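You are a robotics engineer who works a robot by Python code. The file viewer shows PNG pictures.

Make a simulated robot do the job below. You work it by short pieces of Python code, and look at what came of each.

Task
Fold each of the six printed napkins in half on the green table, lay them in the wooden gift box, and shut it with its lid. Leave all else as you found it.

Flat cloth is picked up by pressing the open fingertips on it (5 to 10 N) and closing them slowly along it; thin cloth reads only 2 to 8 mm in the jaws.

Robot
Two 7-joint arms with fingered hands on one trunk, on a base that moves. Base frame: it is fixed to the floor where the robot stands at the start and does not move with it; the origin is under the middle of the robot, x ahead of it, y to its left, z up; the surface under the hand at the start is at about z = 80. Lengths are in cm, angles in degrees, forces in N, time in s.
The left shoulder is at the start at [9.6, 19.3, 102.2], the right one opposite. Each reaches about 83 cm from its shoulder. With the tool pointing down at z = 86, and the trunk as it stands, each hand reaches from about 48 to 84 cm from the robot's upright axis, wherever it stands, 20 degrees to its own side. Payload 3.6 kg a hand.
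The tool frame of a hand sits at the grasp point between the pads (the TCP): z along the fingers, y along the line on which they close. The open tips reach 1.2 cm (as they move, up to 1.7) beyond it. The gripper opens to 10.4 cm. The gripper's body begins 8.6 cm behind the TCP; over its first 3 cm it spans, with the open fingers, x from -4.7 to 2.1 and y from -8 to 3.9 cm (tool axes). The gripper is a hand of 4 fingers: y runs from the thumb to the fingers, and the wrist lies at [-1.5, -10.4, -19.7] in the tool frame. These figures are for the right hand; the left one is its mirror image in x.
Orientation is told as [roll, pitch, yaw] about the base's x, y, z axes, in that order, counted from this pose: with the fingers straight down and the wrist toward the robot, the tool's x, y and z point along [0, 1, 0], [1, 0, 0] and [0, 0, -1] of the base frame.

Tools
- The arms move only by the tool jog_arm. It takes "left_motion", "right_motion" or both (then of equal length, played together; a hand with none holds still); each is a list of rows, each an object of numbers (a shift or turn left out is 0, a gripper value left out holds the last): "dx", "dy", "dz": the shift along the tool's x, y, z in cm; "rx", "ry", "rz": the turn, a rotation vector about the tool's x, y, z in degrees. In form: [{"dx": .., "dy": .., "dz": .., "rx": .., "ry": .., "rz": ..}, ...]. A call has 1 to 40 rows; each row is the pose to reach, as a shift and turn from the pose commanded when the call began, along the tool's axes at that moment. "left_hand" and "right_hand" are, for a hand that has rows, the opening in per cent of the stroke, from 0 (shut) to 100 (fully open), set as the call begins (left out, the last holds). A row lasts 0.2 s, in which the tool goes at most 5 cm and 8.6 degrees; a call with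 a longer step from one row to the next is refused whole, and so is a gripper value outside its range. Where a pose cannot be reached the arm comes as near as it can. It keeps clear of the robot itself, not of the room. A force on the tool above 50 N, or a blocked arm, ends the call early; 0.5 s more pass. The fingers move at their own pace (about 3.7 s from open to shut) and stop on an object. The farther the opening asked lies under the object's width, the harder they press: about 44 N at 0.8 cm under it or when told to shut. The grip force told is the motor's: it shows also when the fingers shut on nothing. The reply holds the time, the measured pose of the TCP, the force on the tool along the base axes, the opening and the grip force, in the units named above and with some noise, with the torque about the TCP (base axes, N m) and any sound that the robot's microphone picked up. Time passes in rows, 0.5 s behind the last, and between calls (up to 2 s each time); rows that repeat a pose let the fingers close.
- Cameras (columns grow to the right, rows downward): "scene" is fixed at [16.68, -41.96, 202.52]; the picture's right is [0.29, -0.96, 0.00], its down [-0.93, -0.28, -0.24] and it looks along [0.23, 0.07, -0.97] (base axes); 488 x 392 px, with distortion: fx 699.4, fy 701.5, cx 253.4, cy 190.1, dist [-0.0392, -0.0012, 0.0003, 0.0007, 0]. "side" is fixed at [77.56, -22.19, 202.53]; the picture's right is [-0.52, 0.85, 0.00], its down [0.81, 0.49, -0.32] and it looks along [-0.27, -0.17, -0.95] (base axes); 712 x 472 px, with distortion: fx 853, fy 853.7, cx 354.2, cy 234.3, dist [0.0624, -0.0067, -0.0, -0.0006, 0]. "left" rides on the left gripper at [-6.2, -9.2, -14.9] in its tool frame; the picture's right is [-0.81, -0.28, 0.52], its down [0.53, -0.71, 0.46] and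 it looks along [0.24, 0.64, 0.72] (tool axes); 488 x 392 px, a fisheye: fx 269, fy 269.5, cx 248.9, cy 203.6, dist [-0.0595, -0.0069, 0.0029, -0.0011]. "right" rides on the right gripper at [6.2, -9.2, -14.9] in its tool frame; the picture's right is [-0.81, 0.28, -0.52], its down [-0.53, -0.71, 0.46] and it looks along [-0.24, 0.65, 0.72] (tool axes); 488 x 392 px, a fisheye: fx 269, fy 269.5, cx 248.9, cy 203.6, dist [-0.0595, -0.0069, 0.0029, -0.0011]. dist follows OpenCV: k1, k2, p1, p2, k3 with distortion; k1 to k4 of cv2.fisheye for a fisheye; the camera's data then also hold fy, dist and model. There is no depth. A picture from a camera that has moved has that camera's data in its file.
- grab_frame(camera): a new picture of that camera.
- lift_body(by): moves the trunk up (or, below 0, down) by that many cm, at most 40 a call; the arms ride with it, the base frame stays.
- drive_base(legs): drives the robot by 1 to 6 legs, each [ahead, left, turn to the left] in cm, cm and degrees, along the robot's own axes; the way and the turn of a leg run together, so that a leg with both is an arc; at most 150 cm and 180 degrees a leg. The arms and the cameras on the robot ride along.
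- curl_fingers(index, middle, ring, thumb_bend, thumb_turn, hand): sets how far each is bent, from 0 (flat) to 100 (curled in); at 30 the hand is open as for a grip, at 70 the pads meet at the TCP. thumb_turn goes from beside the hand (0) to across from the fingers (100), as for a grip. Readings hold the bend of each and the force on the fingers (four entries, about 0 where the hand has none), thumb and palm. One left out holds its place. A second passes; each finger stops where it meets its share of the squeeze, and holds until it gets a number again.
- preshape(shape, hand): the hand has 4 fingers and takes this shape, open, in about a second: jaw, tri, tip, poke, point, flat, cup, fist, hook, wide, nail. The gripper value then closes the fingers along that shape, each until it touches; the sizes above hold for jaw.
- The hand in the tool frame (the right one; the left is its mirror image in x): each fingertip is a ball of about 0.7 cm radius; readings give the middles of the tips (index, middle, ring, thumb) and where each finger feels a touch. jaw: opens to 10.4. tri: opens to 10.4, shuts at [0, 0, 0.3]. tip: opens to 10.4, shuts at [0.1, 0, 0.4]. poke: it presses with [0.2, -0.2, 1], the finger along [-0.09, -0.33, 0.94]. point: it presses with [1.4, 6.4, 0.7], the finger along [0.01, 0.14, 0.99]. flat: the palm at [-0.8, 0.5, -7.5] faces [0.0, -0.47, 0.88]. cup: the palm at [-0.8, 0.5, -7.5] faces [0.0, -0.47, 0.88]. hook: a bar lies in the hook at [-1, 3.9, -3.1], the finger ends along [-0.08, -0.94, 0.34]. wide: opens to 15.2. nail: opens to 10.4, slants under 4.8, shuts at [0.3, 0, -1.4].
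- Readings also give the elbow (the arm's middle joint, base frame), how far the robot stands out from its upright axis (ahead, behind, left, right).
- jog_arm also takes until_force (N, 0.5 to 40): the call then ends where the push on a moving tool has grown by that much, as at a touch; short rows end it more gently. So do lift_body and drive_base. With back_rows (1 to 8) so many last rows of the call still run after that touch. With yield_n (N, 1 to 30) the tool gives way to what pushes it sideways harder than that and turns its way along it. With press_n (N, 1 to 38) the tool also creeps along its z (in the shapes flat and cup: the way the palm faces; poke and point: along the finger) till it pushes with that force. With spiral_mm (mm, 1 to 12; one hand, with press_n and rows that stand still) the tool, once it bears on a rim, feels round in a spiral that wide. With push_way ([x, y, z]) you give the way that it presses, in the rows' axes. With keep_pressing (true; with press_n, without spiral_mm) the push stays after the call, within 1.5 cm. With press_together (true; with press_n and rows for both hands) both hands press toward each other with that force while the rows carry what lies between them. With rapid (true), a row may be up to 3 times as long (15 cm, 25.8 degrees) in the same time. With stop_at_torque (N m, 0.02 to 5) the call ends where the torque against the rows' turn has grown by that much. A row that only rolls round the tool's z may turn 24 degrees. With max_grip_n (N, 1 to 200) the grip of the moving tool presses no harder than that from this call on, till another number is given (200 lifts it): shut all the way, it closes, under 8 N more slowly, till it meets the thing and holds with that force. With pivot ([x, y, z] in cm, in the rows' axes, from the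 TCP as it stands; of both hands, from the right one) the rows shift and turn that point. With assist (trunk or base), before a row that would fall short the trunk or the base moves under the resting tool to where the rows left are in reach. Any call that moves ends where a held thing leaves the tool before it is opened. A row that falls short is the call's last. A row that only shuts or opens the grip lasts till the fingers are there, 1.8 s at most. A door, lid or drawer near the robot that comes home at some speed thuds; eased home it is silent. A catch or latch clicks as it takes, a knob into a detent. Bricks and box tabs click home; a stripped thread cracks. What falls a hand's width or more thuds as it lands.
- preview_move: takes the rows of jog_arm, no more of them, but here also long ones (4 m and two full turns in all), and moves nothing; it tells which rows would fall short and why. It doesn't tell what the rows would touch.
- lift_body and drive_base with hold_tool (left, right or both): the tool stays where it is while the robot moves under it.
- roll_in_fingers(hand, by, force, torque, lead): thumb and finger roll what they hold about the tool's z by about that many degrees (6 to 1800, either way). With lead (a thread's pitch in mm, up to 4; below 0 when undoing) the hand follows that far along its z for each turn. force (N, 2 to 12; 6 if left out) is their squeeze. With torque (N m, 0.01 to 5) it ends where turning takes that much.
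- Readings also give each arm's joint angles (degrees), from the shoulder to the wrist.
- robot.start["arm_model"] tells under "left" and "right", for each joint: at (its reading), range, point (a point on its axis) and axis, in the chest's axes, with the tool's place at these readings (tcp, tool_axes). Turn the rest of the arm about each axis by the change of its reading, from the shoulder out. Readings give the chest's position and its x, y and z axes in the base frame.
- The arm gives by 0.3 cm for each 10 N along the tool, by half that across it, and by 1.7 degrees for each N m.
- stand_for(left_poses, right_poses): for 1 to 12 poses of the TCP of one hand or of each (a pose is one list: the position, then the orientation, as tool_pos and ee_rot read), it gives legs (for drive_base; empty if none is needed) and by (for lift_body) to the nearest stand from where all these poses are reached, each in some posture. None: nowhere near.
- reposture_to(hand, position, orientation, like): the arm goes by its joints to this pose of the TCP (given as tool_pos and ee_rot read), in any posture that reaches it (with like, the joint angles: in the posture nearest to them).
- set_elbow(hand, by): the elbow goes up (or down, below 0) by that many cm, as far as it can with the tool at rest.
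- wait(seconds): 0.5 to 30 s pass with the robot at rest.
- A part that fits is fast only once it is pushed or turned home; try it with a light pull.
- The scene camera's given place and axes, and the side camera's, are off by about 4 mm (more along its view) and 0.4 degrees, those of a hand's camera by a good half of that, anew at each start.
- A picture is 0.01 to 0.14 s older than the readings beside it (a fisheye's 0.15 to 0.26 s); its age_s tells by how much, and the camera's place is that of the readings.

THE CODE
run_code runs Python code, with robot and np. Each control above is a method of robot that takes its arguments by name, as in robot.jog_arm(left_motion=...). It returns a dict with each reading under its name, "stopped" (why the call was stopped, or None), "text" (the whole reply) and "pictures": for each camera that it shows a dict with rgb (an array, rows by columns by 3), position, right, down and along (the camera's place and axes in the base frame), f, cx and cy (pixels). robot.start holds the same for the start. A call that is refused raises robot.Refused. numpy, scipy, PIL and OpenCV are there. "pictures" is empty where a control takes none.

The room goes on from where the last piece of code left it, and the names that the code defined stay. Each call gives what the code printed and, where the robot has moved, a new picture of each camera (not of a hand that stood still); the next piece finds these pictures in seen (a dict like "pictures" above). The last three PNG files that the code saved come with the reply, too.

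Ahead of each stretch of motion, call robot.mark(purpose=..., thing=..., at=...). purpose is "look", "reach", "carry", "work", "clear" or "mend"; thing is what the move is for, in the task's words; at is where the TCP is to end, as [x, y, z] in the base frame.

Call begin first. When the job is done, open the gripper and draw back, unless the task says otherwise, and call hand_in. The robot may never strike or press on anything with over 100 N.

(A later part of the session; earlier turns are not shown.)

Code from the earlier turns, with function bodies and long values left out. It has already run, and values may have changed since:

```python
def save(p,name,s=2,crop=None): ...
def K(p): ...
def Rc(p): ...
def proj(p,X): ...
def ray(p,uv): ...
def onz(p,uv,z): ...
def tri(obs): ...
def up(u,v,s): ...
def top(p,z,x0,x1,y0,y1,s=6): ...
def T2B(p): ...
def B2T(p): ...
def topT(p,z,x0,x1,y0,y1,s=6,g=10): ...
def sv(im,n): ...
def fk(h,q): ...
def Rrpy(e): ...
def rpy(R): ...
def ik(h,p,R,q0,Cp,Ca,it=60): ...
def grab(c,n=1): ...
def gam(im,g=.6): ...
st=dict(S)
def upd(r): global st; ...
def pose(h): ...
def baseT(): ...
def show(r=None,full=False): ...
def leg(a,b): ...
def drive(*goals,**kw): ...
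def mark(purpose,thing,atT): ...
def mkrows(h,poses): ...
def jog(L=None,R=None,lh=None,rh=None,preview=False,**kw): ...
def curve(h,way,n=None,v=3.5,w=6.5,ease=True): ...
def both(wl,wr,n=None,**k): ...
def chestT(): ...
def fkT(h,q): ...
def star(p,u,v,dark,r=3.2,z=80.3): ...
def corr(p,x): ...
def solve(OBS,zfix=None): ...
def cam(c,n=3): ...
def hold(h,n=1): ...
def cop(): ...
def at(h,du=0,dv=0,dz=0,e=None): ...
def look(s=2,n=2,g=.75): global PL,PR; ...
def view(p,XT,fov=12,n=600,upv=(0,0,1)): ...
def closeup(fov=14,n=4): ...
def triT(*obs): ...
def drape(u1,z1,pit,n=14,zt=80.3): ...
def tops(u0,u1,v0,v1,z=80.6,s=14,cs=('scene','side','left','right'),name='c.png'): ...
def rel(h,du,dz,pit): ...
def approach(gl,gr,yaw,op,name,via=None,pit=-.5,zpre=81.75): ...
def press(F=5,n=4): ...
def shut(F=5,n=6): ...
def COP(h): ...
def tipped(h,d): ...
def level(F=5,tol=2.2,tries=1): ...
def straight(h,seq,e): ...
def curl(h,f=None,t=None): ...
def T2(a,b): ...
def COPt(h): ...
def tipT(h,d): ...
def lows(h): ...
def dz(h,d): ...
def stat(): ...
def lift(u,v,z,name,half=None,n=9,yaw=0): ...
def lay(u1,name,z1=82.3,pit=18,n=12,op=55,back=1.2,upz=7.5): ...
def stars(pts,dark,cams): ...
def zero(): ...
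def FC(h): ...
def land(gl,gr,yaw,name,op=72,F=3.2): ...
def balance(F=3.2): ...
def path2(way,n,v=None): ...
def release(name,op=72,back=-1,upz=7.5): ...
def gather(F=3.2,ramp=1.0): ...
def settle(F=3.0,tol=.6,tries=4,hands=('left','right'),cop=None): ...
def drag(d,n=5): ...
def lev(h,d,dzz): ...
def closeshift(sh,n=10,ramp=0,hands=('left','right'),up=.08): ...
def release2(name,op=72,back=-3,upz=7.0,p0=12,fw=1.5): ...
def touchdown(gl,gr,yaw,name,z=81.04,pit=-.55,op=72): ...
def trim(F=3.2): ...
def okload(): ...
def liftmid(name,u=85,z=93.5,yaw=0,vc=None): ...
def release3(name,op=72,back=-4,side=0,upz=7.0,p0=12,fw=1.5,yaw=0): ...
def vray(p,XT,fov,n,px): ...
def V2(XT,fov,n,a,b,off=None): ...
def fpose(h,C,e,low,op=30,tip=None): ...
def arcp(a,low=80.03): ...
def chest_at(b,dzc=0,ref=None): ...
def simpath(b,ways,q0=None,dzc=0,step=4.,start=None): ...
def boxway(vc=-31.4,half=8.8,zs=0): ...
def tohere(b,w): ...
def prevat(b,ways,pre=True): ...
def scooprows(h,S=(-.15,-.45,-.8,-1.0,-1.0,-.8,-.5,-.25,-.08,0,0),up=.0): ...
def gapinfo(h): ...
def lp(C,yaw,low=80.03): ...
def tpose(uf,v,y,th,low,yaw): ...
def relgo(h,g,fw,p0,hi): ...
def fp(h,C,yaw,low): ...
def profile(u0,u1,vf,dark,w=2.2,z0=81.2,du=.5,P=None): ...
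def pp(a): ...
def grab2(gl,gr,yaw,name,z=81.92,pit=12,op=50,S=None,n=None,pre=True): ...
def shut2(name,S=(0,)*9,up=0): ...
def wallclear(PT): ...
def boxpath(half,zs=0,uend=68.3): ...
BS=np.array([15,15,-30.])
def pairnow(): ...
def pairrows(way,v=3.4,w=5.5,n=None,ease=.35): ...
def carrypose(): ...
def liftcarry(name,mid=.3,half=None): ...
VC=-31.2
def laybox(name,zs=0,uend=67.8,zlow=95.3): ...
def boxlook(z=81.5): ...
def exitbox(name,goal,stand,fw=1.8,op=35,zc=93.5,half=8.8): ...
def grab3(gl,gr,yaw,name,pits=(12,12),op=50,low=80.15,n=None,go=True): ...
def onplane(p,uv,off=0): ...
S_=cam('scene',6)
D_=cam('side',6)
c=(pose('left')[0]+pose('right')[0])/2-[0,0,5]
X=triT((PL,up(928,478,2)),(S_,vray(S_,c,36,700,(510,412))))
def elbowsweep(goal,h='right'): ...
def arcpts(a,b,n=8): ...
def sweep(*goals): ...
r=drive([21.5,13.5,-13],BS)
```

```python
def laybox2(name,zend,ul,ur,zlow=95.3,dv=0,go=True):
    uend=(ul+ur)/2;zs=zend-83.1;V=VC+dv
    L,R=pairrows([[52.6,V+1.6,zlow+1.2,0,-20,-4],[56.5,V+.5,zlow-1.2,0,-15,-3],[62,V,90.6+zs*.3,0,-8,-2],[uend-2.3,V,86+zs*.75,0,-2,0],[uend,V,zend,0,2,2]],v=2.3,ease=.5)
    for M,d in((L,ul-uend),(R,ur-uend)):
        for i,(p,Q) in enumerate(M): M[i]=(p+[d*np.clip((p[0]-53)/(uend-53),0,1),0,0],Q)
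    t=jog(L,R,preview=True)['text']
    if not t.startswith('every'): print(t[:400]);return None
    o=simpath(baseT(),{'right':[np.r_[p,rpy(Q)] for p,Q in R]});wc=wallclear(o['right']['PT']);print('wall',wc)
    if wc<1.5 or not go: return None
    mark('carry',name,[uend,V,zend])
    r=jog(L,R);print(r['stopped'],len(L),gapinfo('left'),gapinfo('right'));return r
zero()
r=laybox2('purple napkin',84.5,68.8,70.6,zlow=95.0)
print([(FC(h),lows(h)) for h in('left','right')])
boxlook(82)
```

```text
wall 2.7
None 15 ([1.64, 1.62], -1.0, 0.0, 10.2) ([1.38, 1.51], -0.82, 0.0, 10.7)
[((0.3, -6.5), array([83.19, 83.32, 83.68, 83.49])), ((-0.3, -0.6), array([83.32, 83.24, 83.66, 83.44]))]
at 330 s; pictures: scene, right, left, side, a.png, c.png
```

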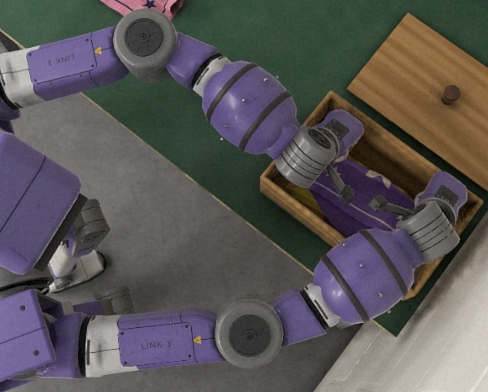

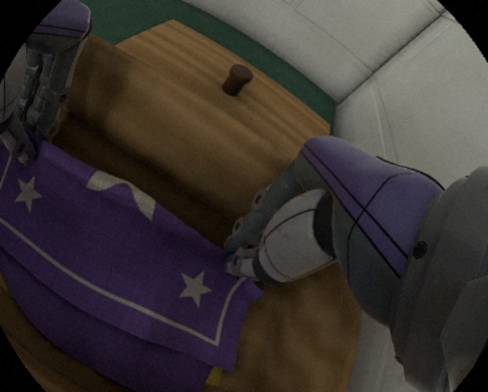

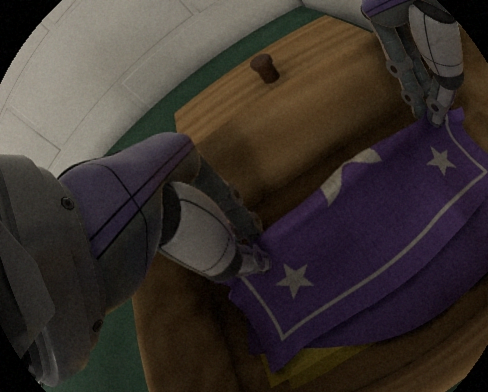

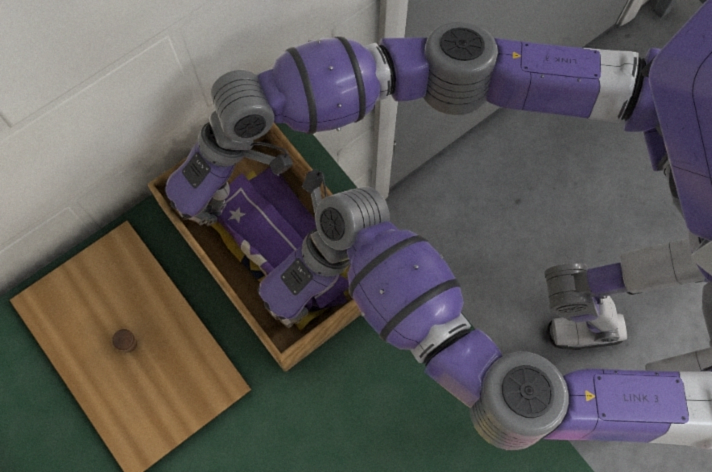

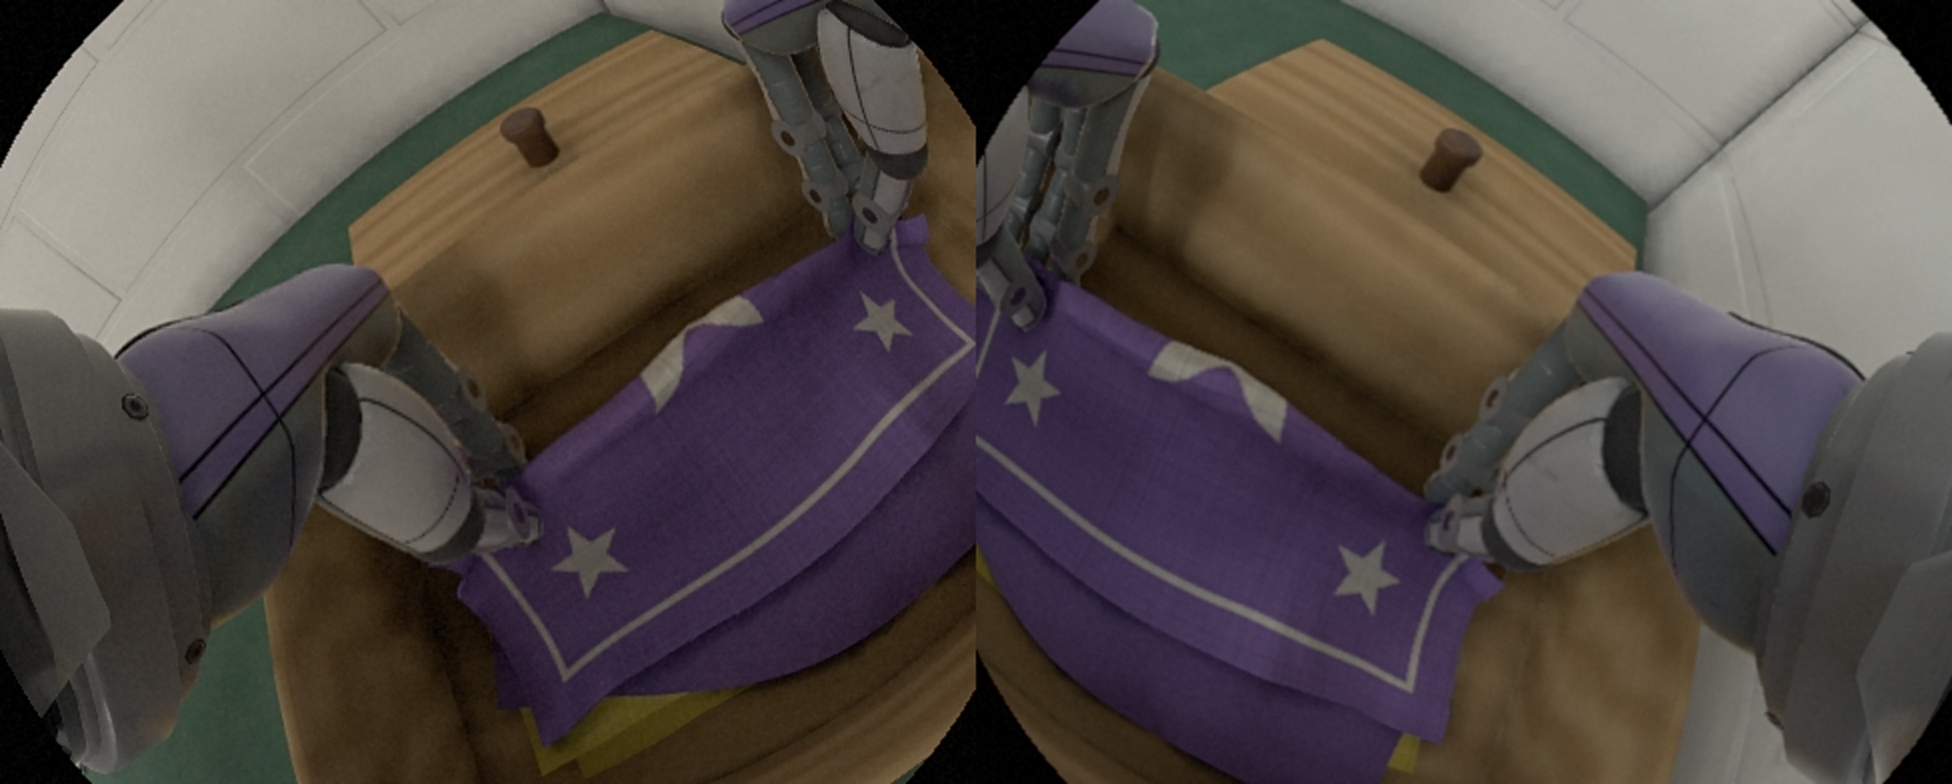

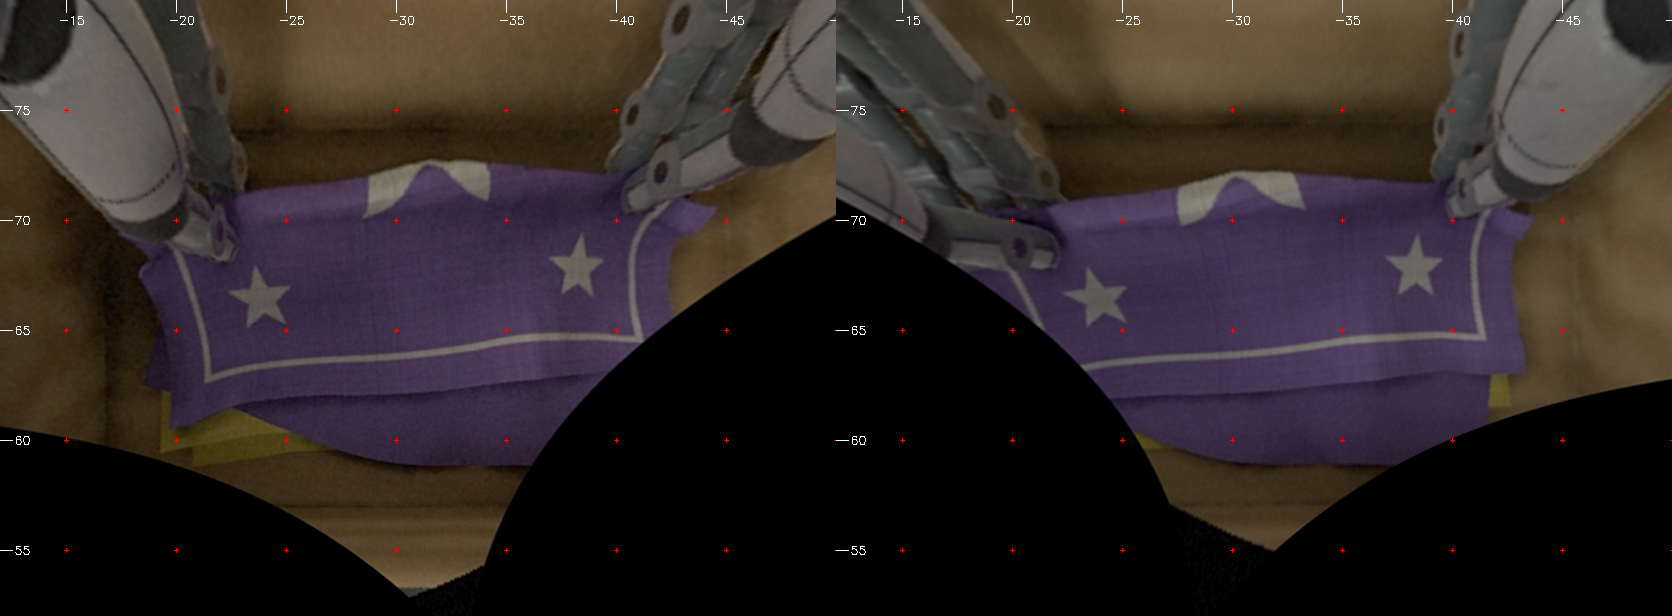

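```python
pl,pr=pose('left')[0],pose('right')[0]
L,R=both([[pl[0]-.1,pl[1],83.9,0,2.5,-2],[pl[0]-.6,pl[1],83.6,0,4,-7]],[[pr[0]-.9,pr[1]-.05,83.9,0,2.5,-2],[pr[0]-4.0,pr[1]+.1,83.5,0,4,-7]],n=6)
print(jog(L,R,preview=True)['text'][:30])
o=simpath(baseT(),{'right':[np.r_[p,rpy(Q)] for p,Q in R]});print('wall',wallclear(o['right']['PT']))
mark('carry','purple napkin',[67.5,VC,83.5])
r=jog(L,R);print(r['stopped'],[(FC(h),gapinfo(h)) for h in('left','right')])
boxlook(82)
```

```text
every row is in reach
left fin
wall 3.6
None [((0.8, -9.6), ([1.64, 1.62], -1.0, 0.0, 9.9)), ((-0.1, -1.2), ([1.52, 1.51], -0.82, 0.0, 9.7))]
at 332 s; pictures: scene, right, left, side, a.png, c.png
```

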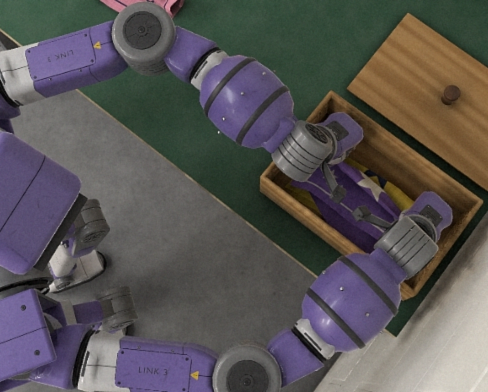

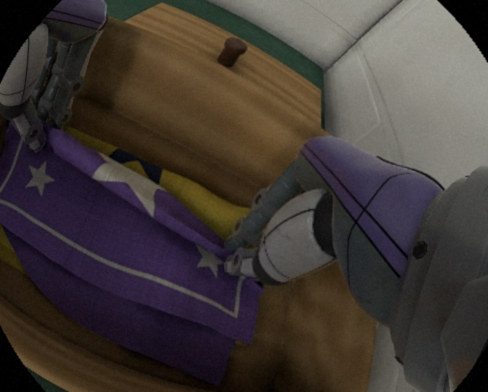

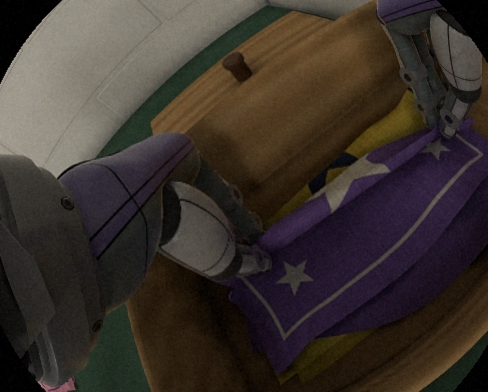

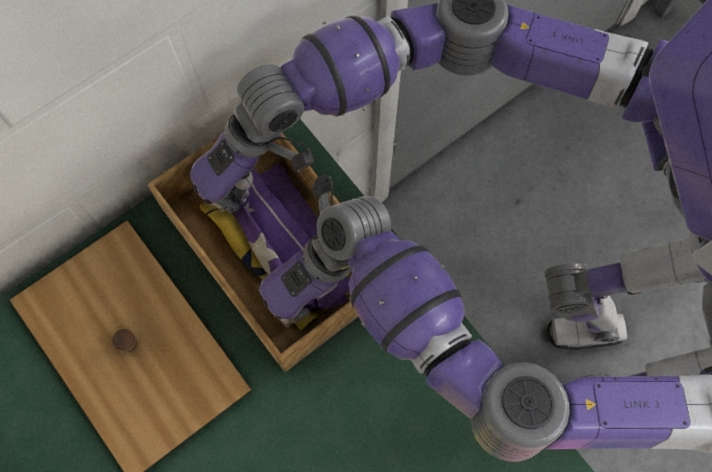

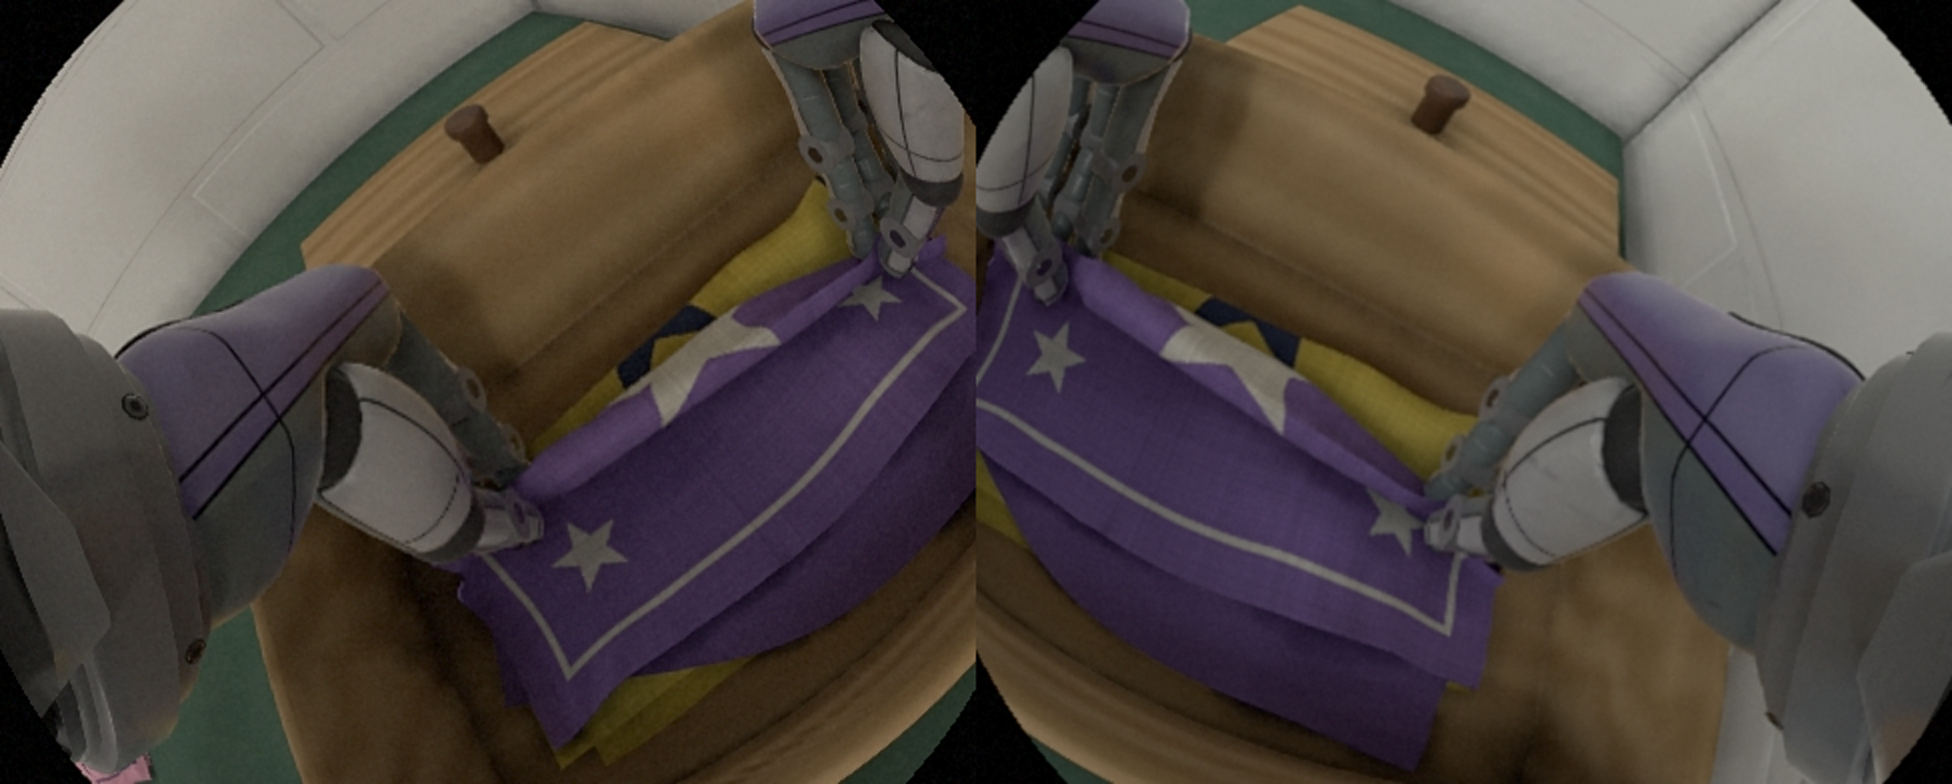

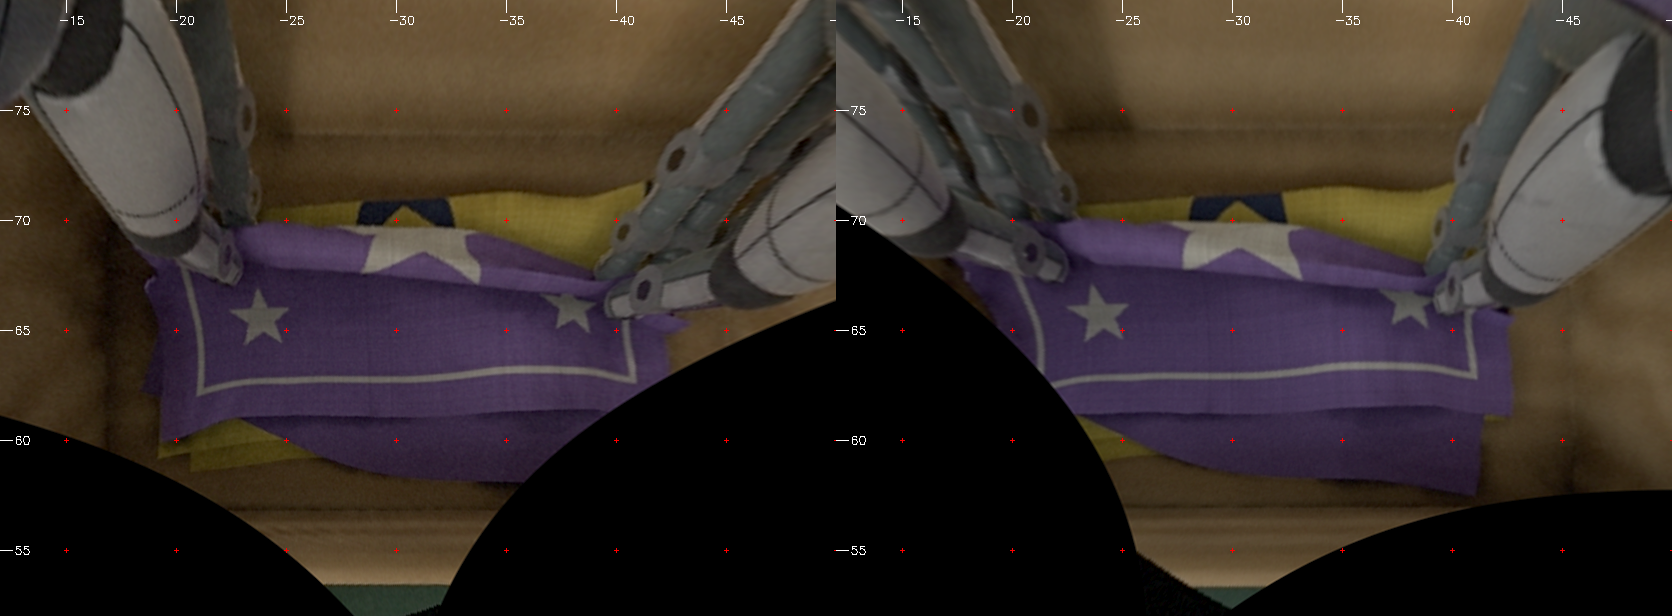

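```python
pl,pr=pose('left')[0],pose('right')[0]
L,R=both([[67.0,pl[1],85.8,0,1,-6],[64.3,pl[1],89,0,-4,-5],[61.8,pl[1],91.4,0,-7,-4]],[[65.8,pr[1],85.8,0,2,-6],[63,pr[1],89,0,0,-5],[60.5,pr[1],91.3,0,-1,-4]],n=7)
print(jog(L,R,preview=True)['text'][:30])
o=simpath(baseT(),{'right':[np.r_[p,rpy(Q)] for p,Q in R]});wc=wallclear(o['right']['PT']);print('wall',wc)
if wc>1.8:
    mark('mend','purple napkin',[61,VC,91.3])
    r=jog(L,R);print(r['stopped'],[(FC(h),gapinfo(h)) for h in('left','right')])
    boxlook(82)
```

```text
every row is in reach
left fin
wall 4.4
None [((0.2, -6.7), ([1.64, 1.62], -1.0, 0.0, 10.3)), ((-0.2, -4.7), ([1.35, 1.51], -0.82, 0.0, 10.6))]
at 334 s; pictures: scene, right, left, side, a.png, c.png
```

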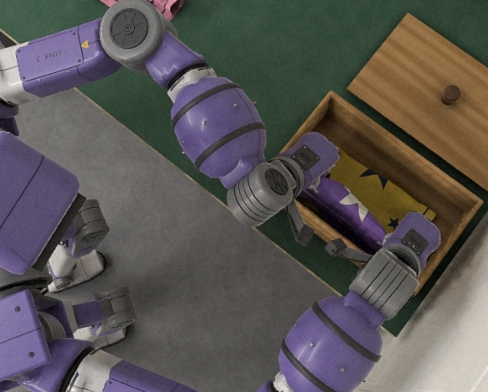

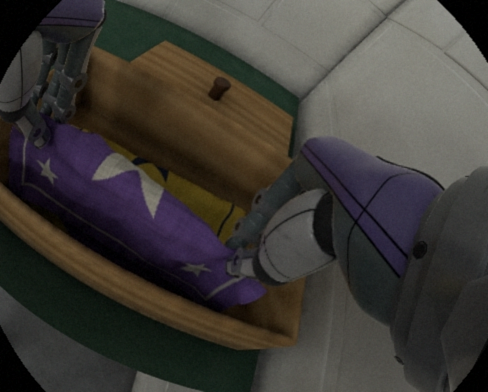

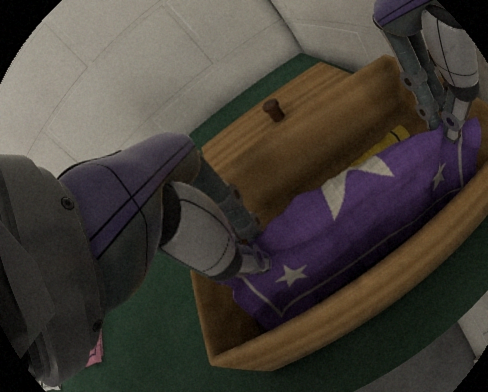

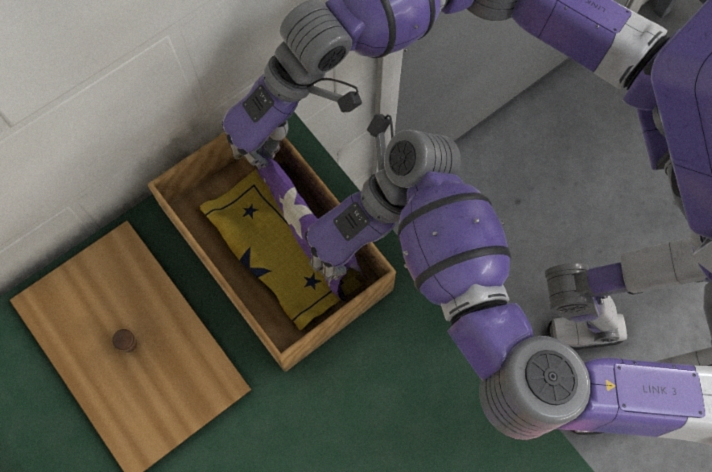

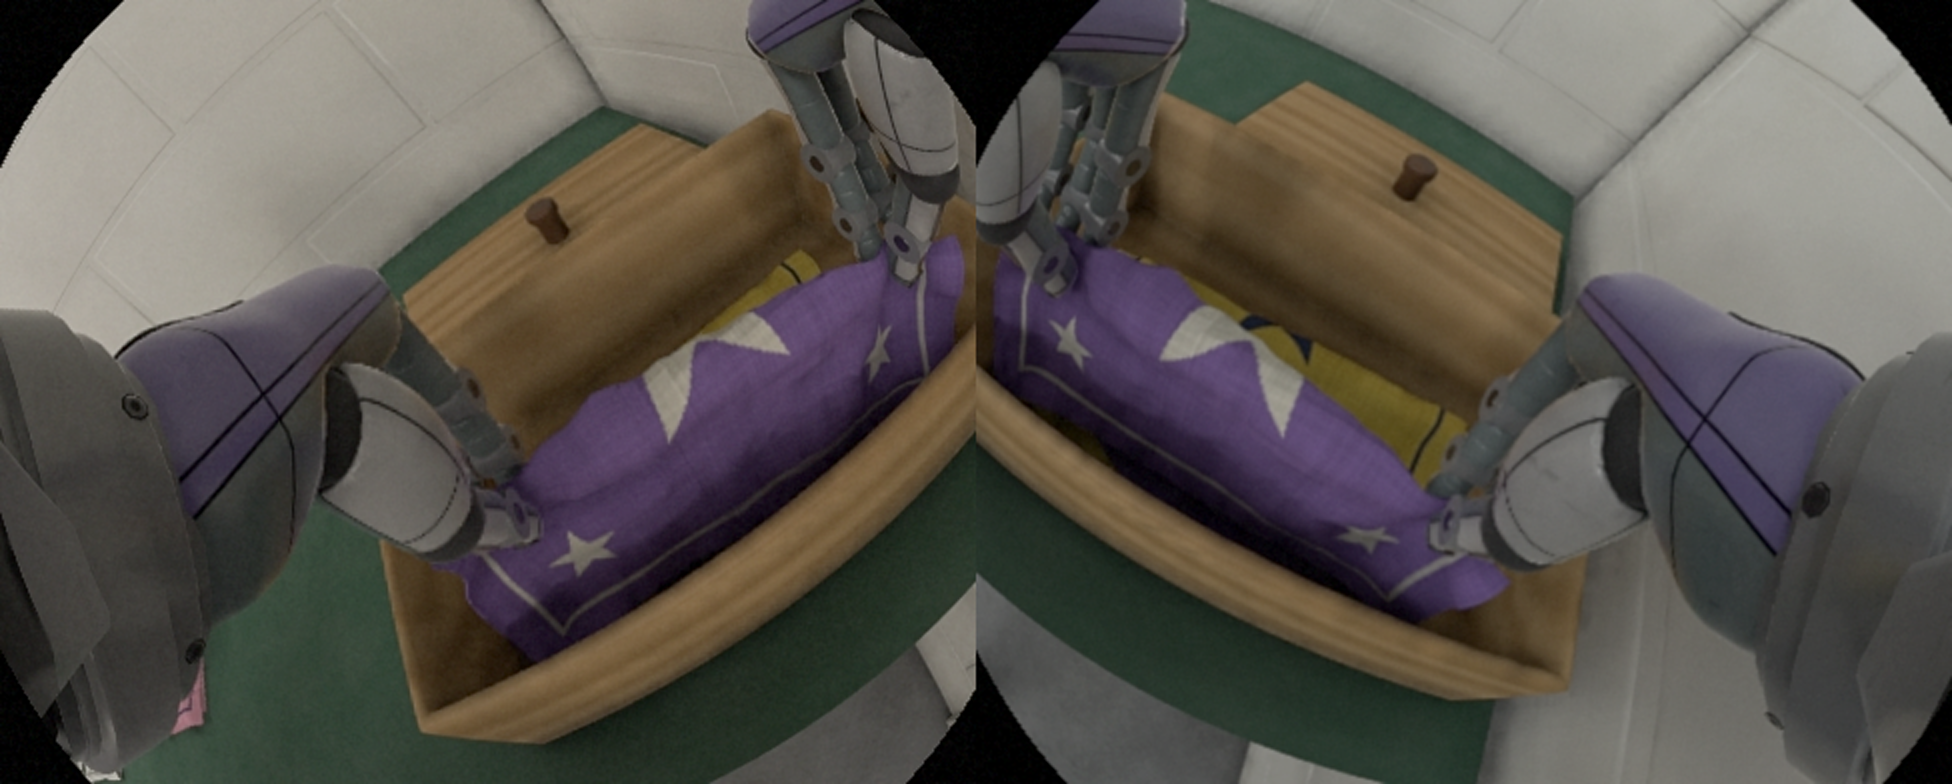

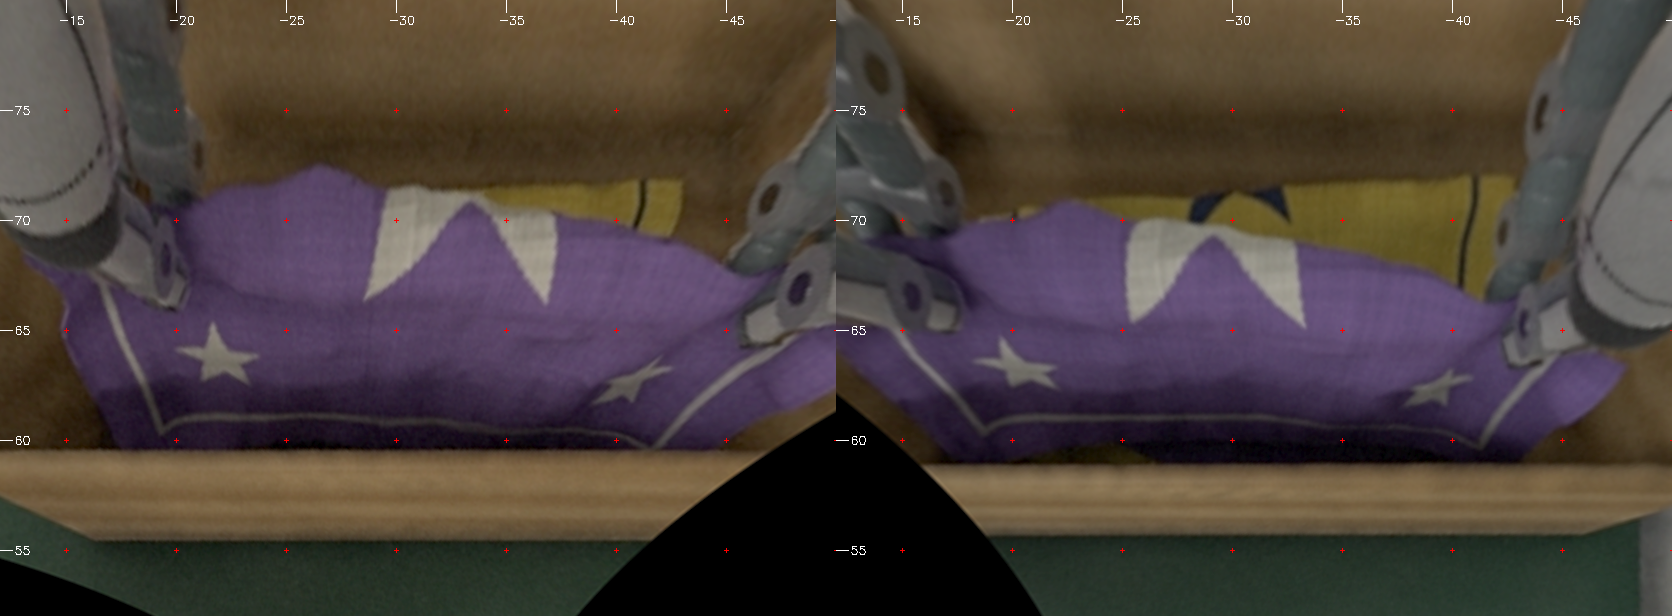

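```python
print(T2((563,632),(1022,368)),T2((922,376),(1390,597)))
print(T2((585,553),(1070,343)),T2((880,350),(1366,538)))
sv(gam(np.hstack([view(PL,[60,-31,83],30,900),view(PR,[60,-31,83],30,900)])[250:650],.45),'c.png')
```

```text
(array([ 59.6, -20. ,  84. ]), [array([-0.7, -0.6]), array([-0.2,  1. ])]) (array([ 59.7, -41.2,  82.4]), [array([-0.5, -0.3]), array([-0.1,  0.6])])
(array([ 60.6, -23.3,  87.5]), [array([-0.8, -0.6]), array([-0.2,  1. ])]) (array([ 60., -38.,  87.]), [array([-0.6, -0.5]), array([-0.1,  0.9])])
at 334 s; pictures: c.png
```

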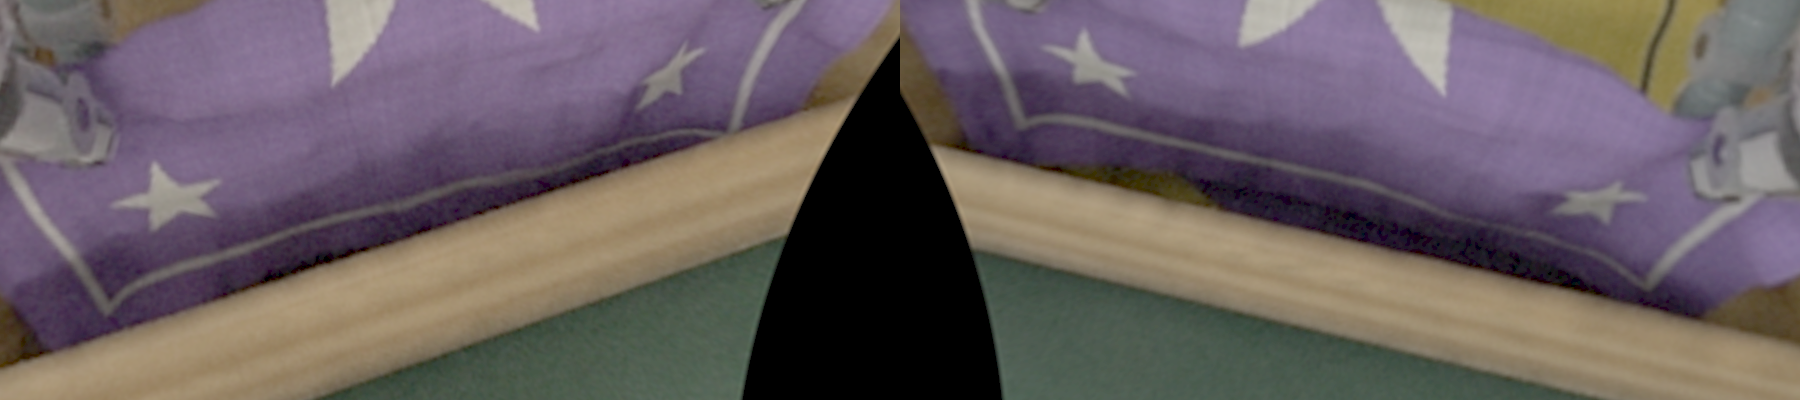

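```python
pl,pr=pose('left')[0],pose('right')[0]
L,R=both([[61.3,pl[1],91.1,0,-7,-4],[61.9,pl[1],89.7,0,-6,-4],[63.9,pl[1],87.5,0,-3,-4],[66,pl[1],85.3,0,0,-4],[67.6,pl[1],83.6,0,3,-4]],
         [[59.7,pr[1],91.1,0,-1,-4],[60.2,pr[1],89.6,0,-1,-4],[62.2,pr[1],87.5,0,0,-4],[64.4,pr[1],85.3,0,1,-4],[66.0,pr[1],83.5,0,3,-4]],n=9)
print(jog(L,R,preview=True)['text'][:30])
o=simpath(baseT(),{'right':[np.r_[p,rpy(Q)] for p,Q in R]});wc=wallclear(o['right']['PT']);print('wall',wc)
mark('mend','purple napkin',[66.8,VC,83.5])
r=jog(L,R);print(r['stopped'],[(FC(h),gapinfo(h)) for h in('left','right')])
boxlook(82)
```

```text
every row is in reach
left fin
wall 4.0
None [((0.7, -12.6), ([1.64, 1.62], -1.0, 0.0, 9.9)), ((-0.4, 1.2), ([1.4, 1.51], -0.82, 0.0, 9.9))]
at 337 s; pictures: scene, right, left, side, a.png, c.png
```

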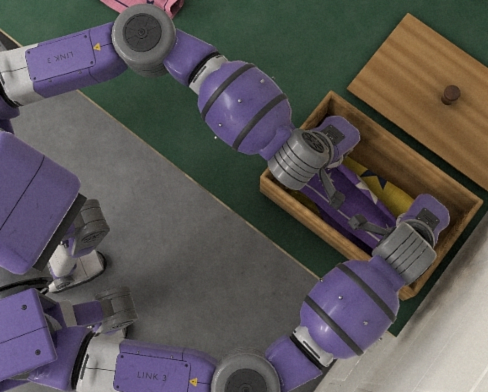

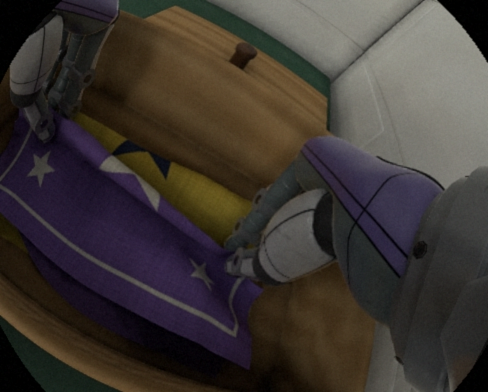

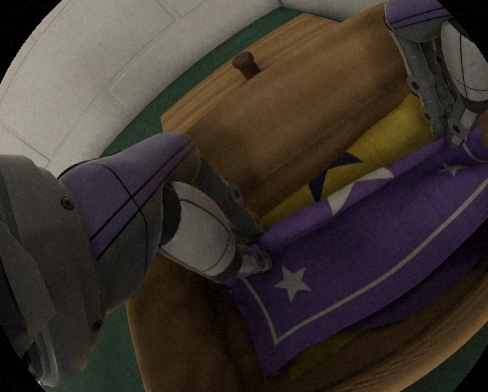

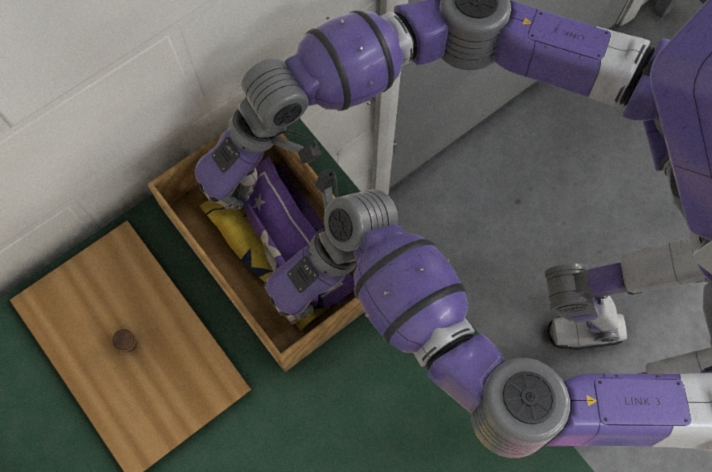

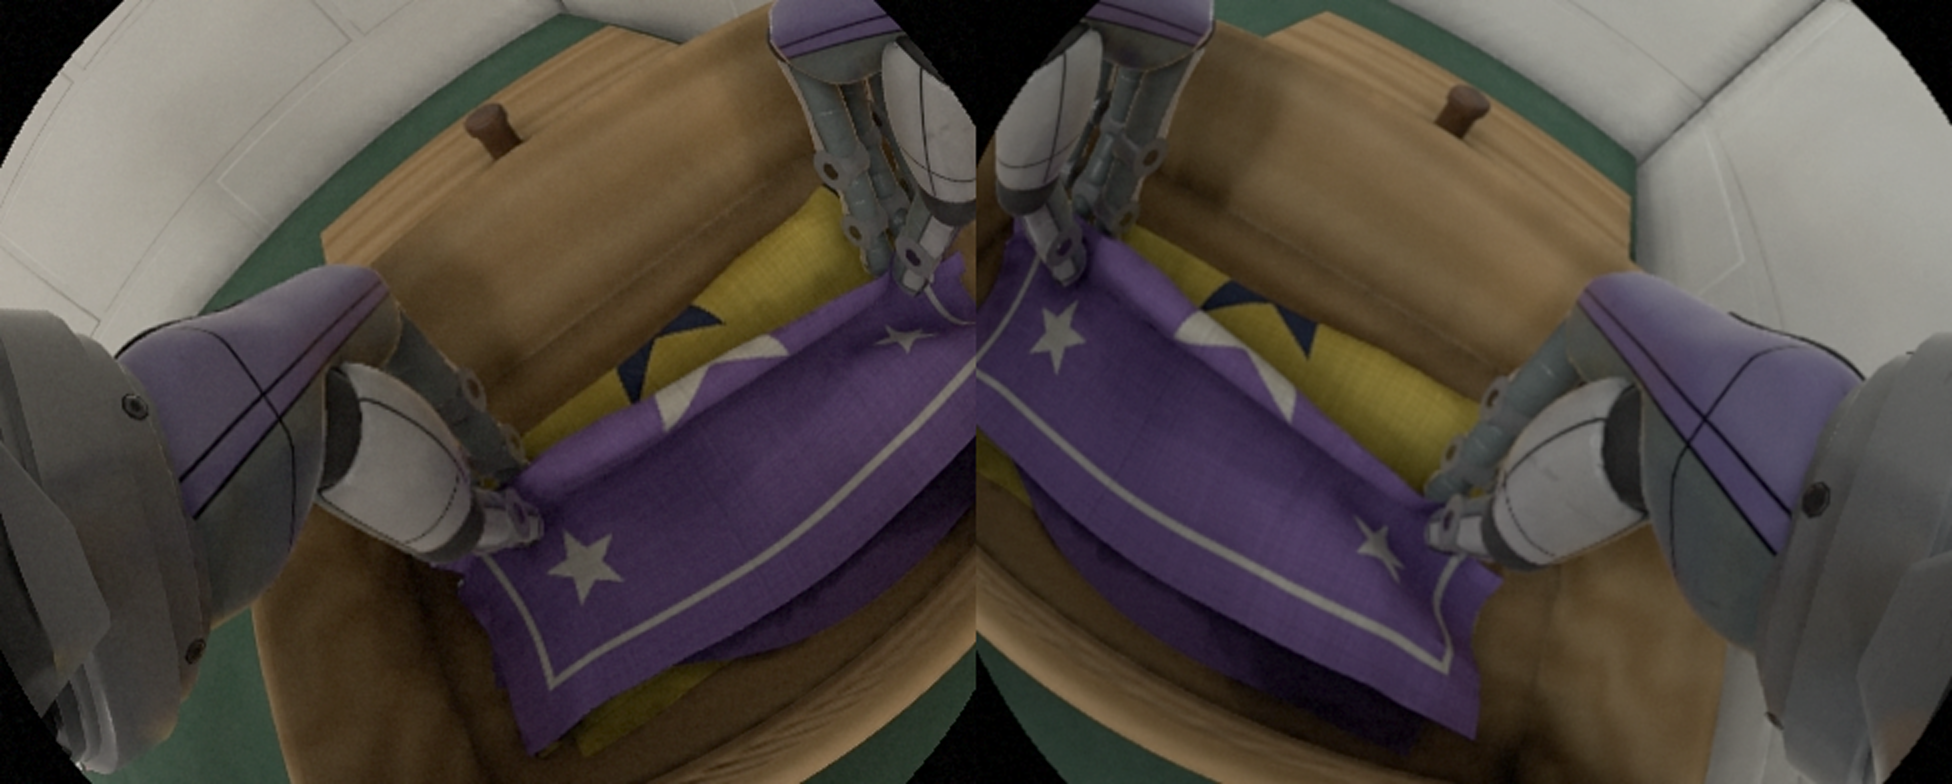

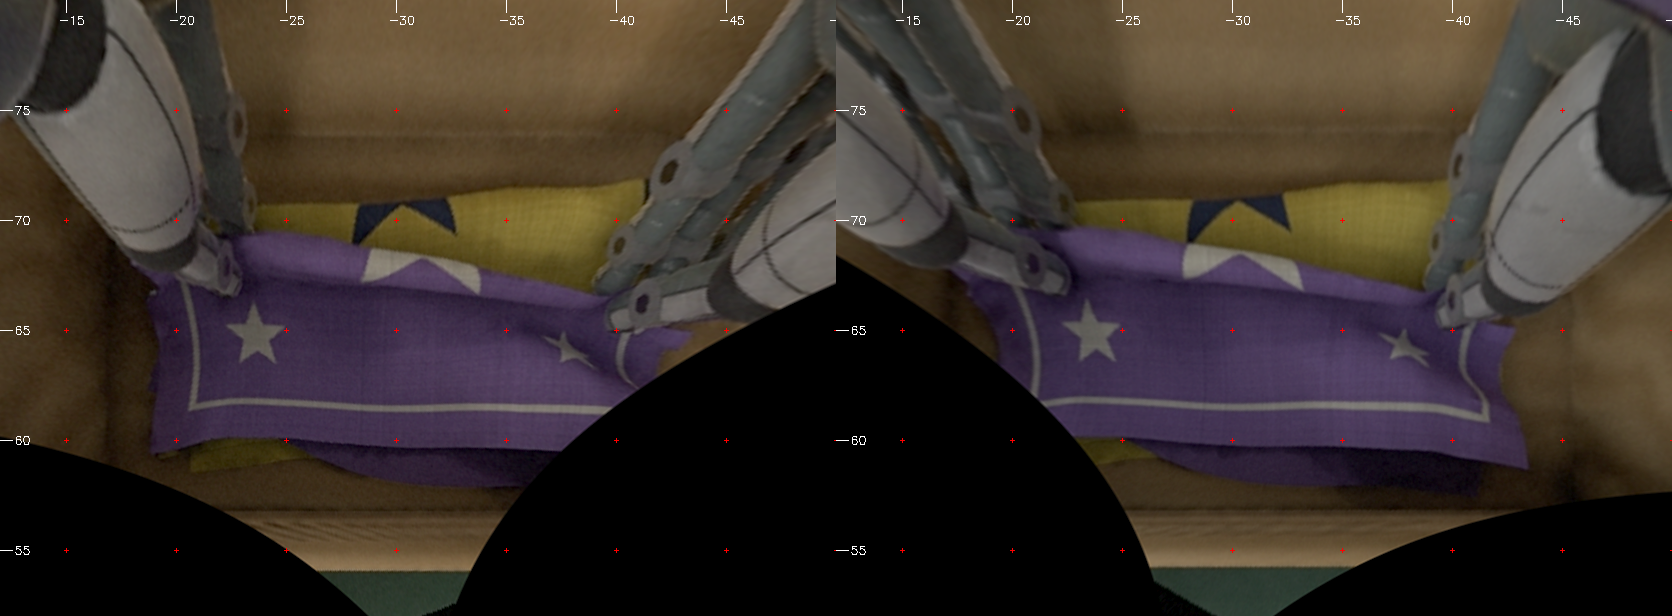

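```python
r=exitbox('purple napkin',goal=[72.5,31.5,93.5,0,0],stand=[11.5,28,0],fw=1.8,op=35)
look(n=4)
S_=cam('scene',6);D_=cam('side',6)
sv(gam(np.vstack([np.hstack([topT(p,82,52,80,-50,-12,20,5) for p in q]) for q in((PL,PR),(S_,D_))]),.6),'c.png')
```

```text
wall 3.6
None 17
at 341 s; pictures: scene, right, left, side, a.png, c.png
```

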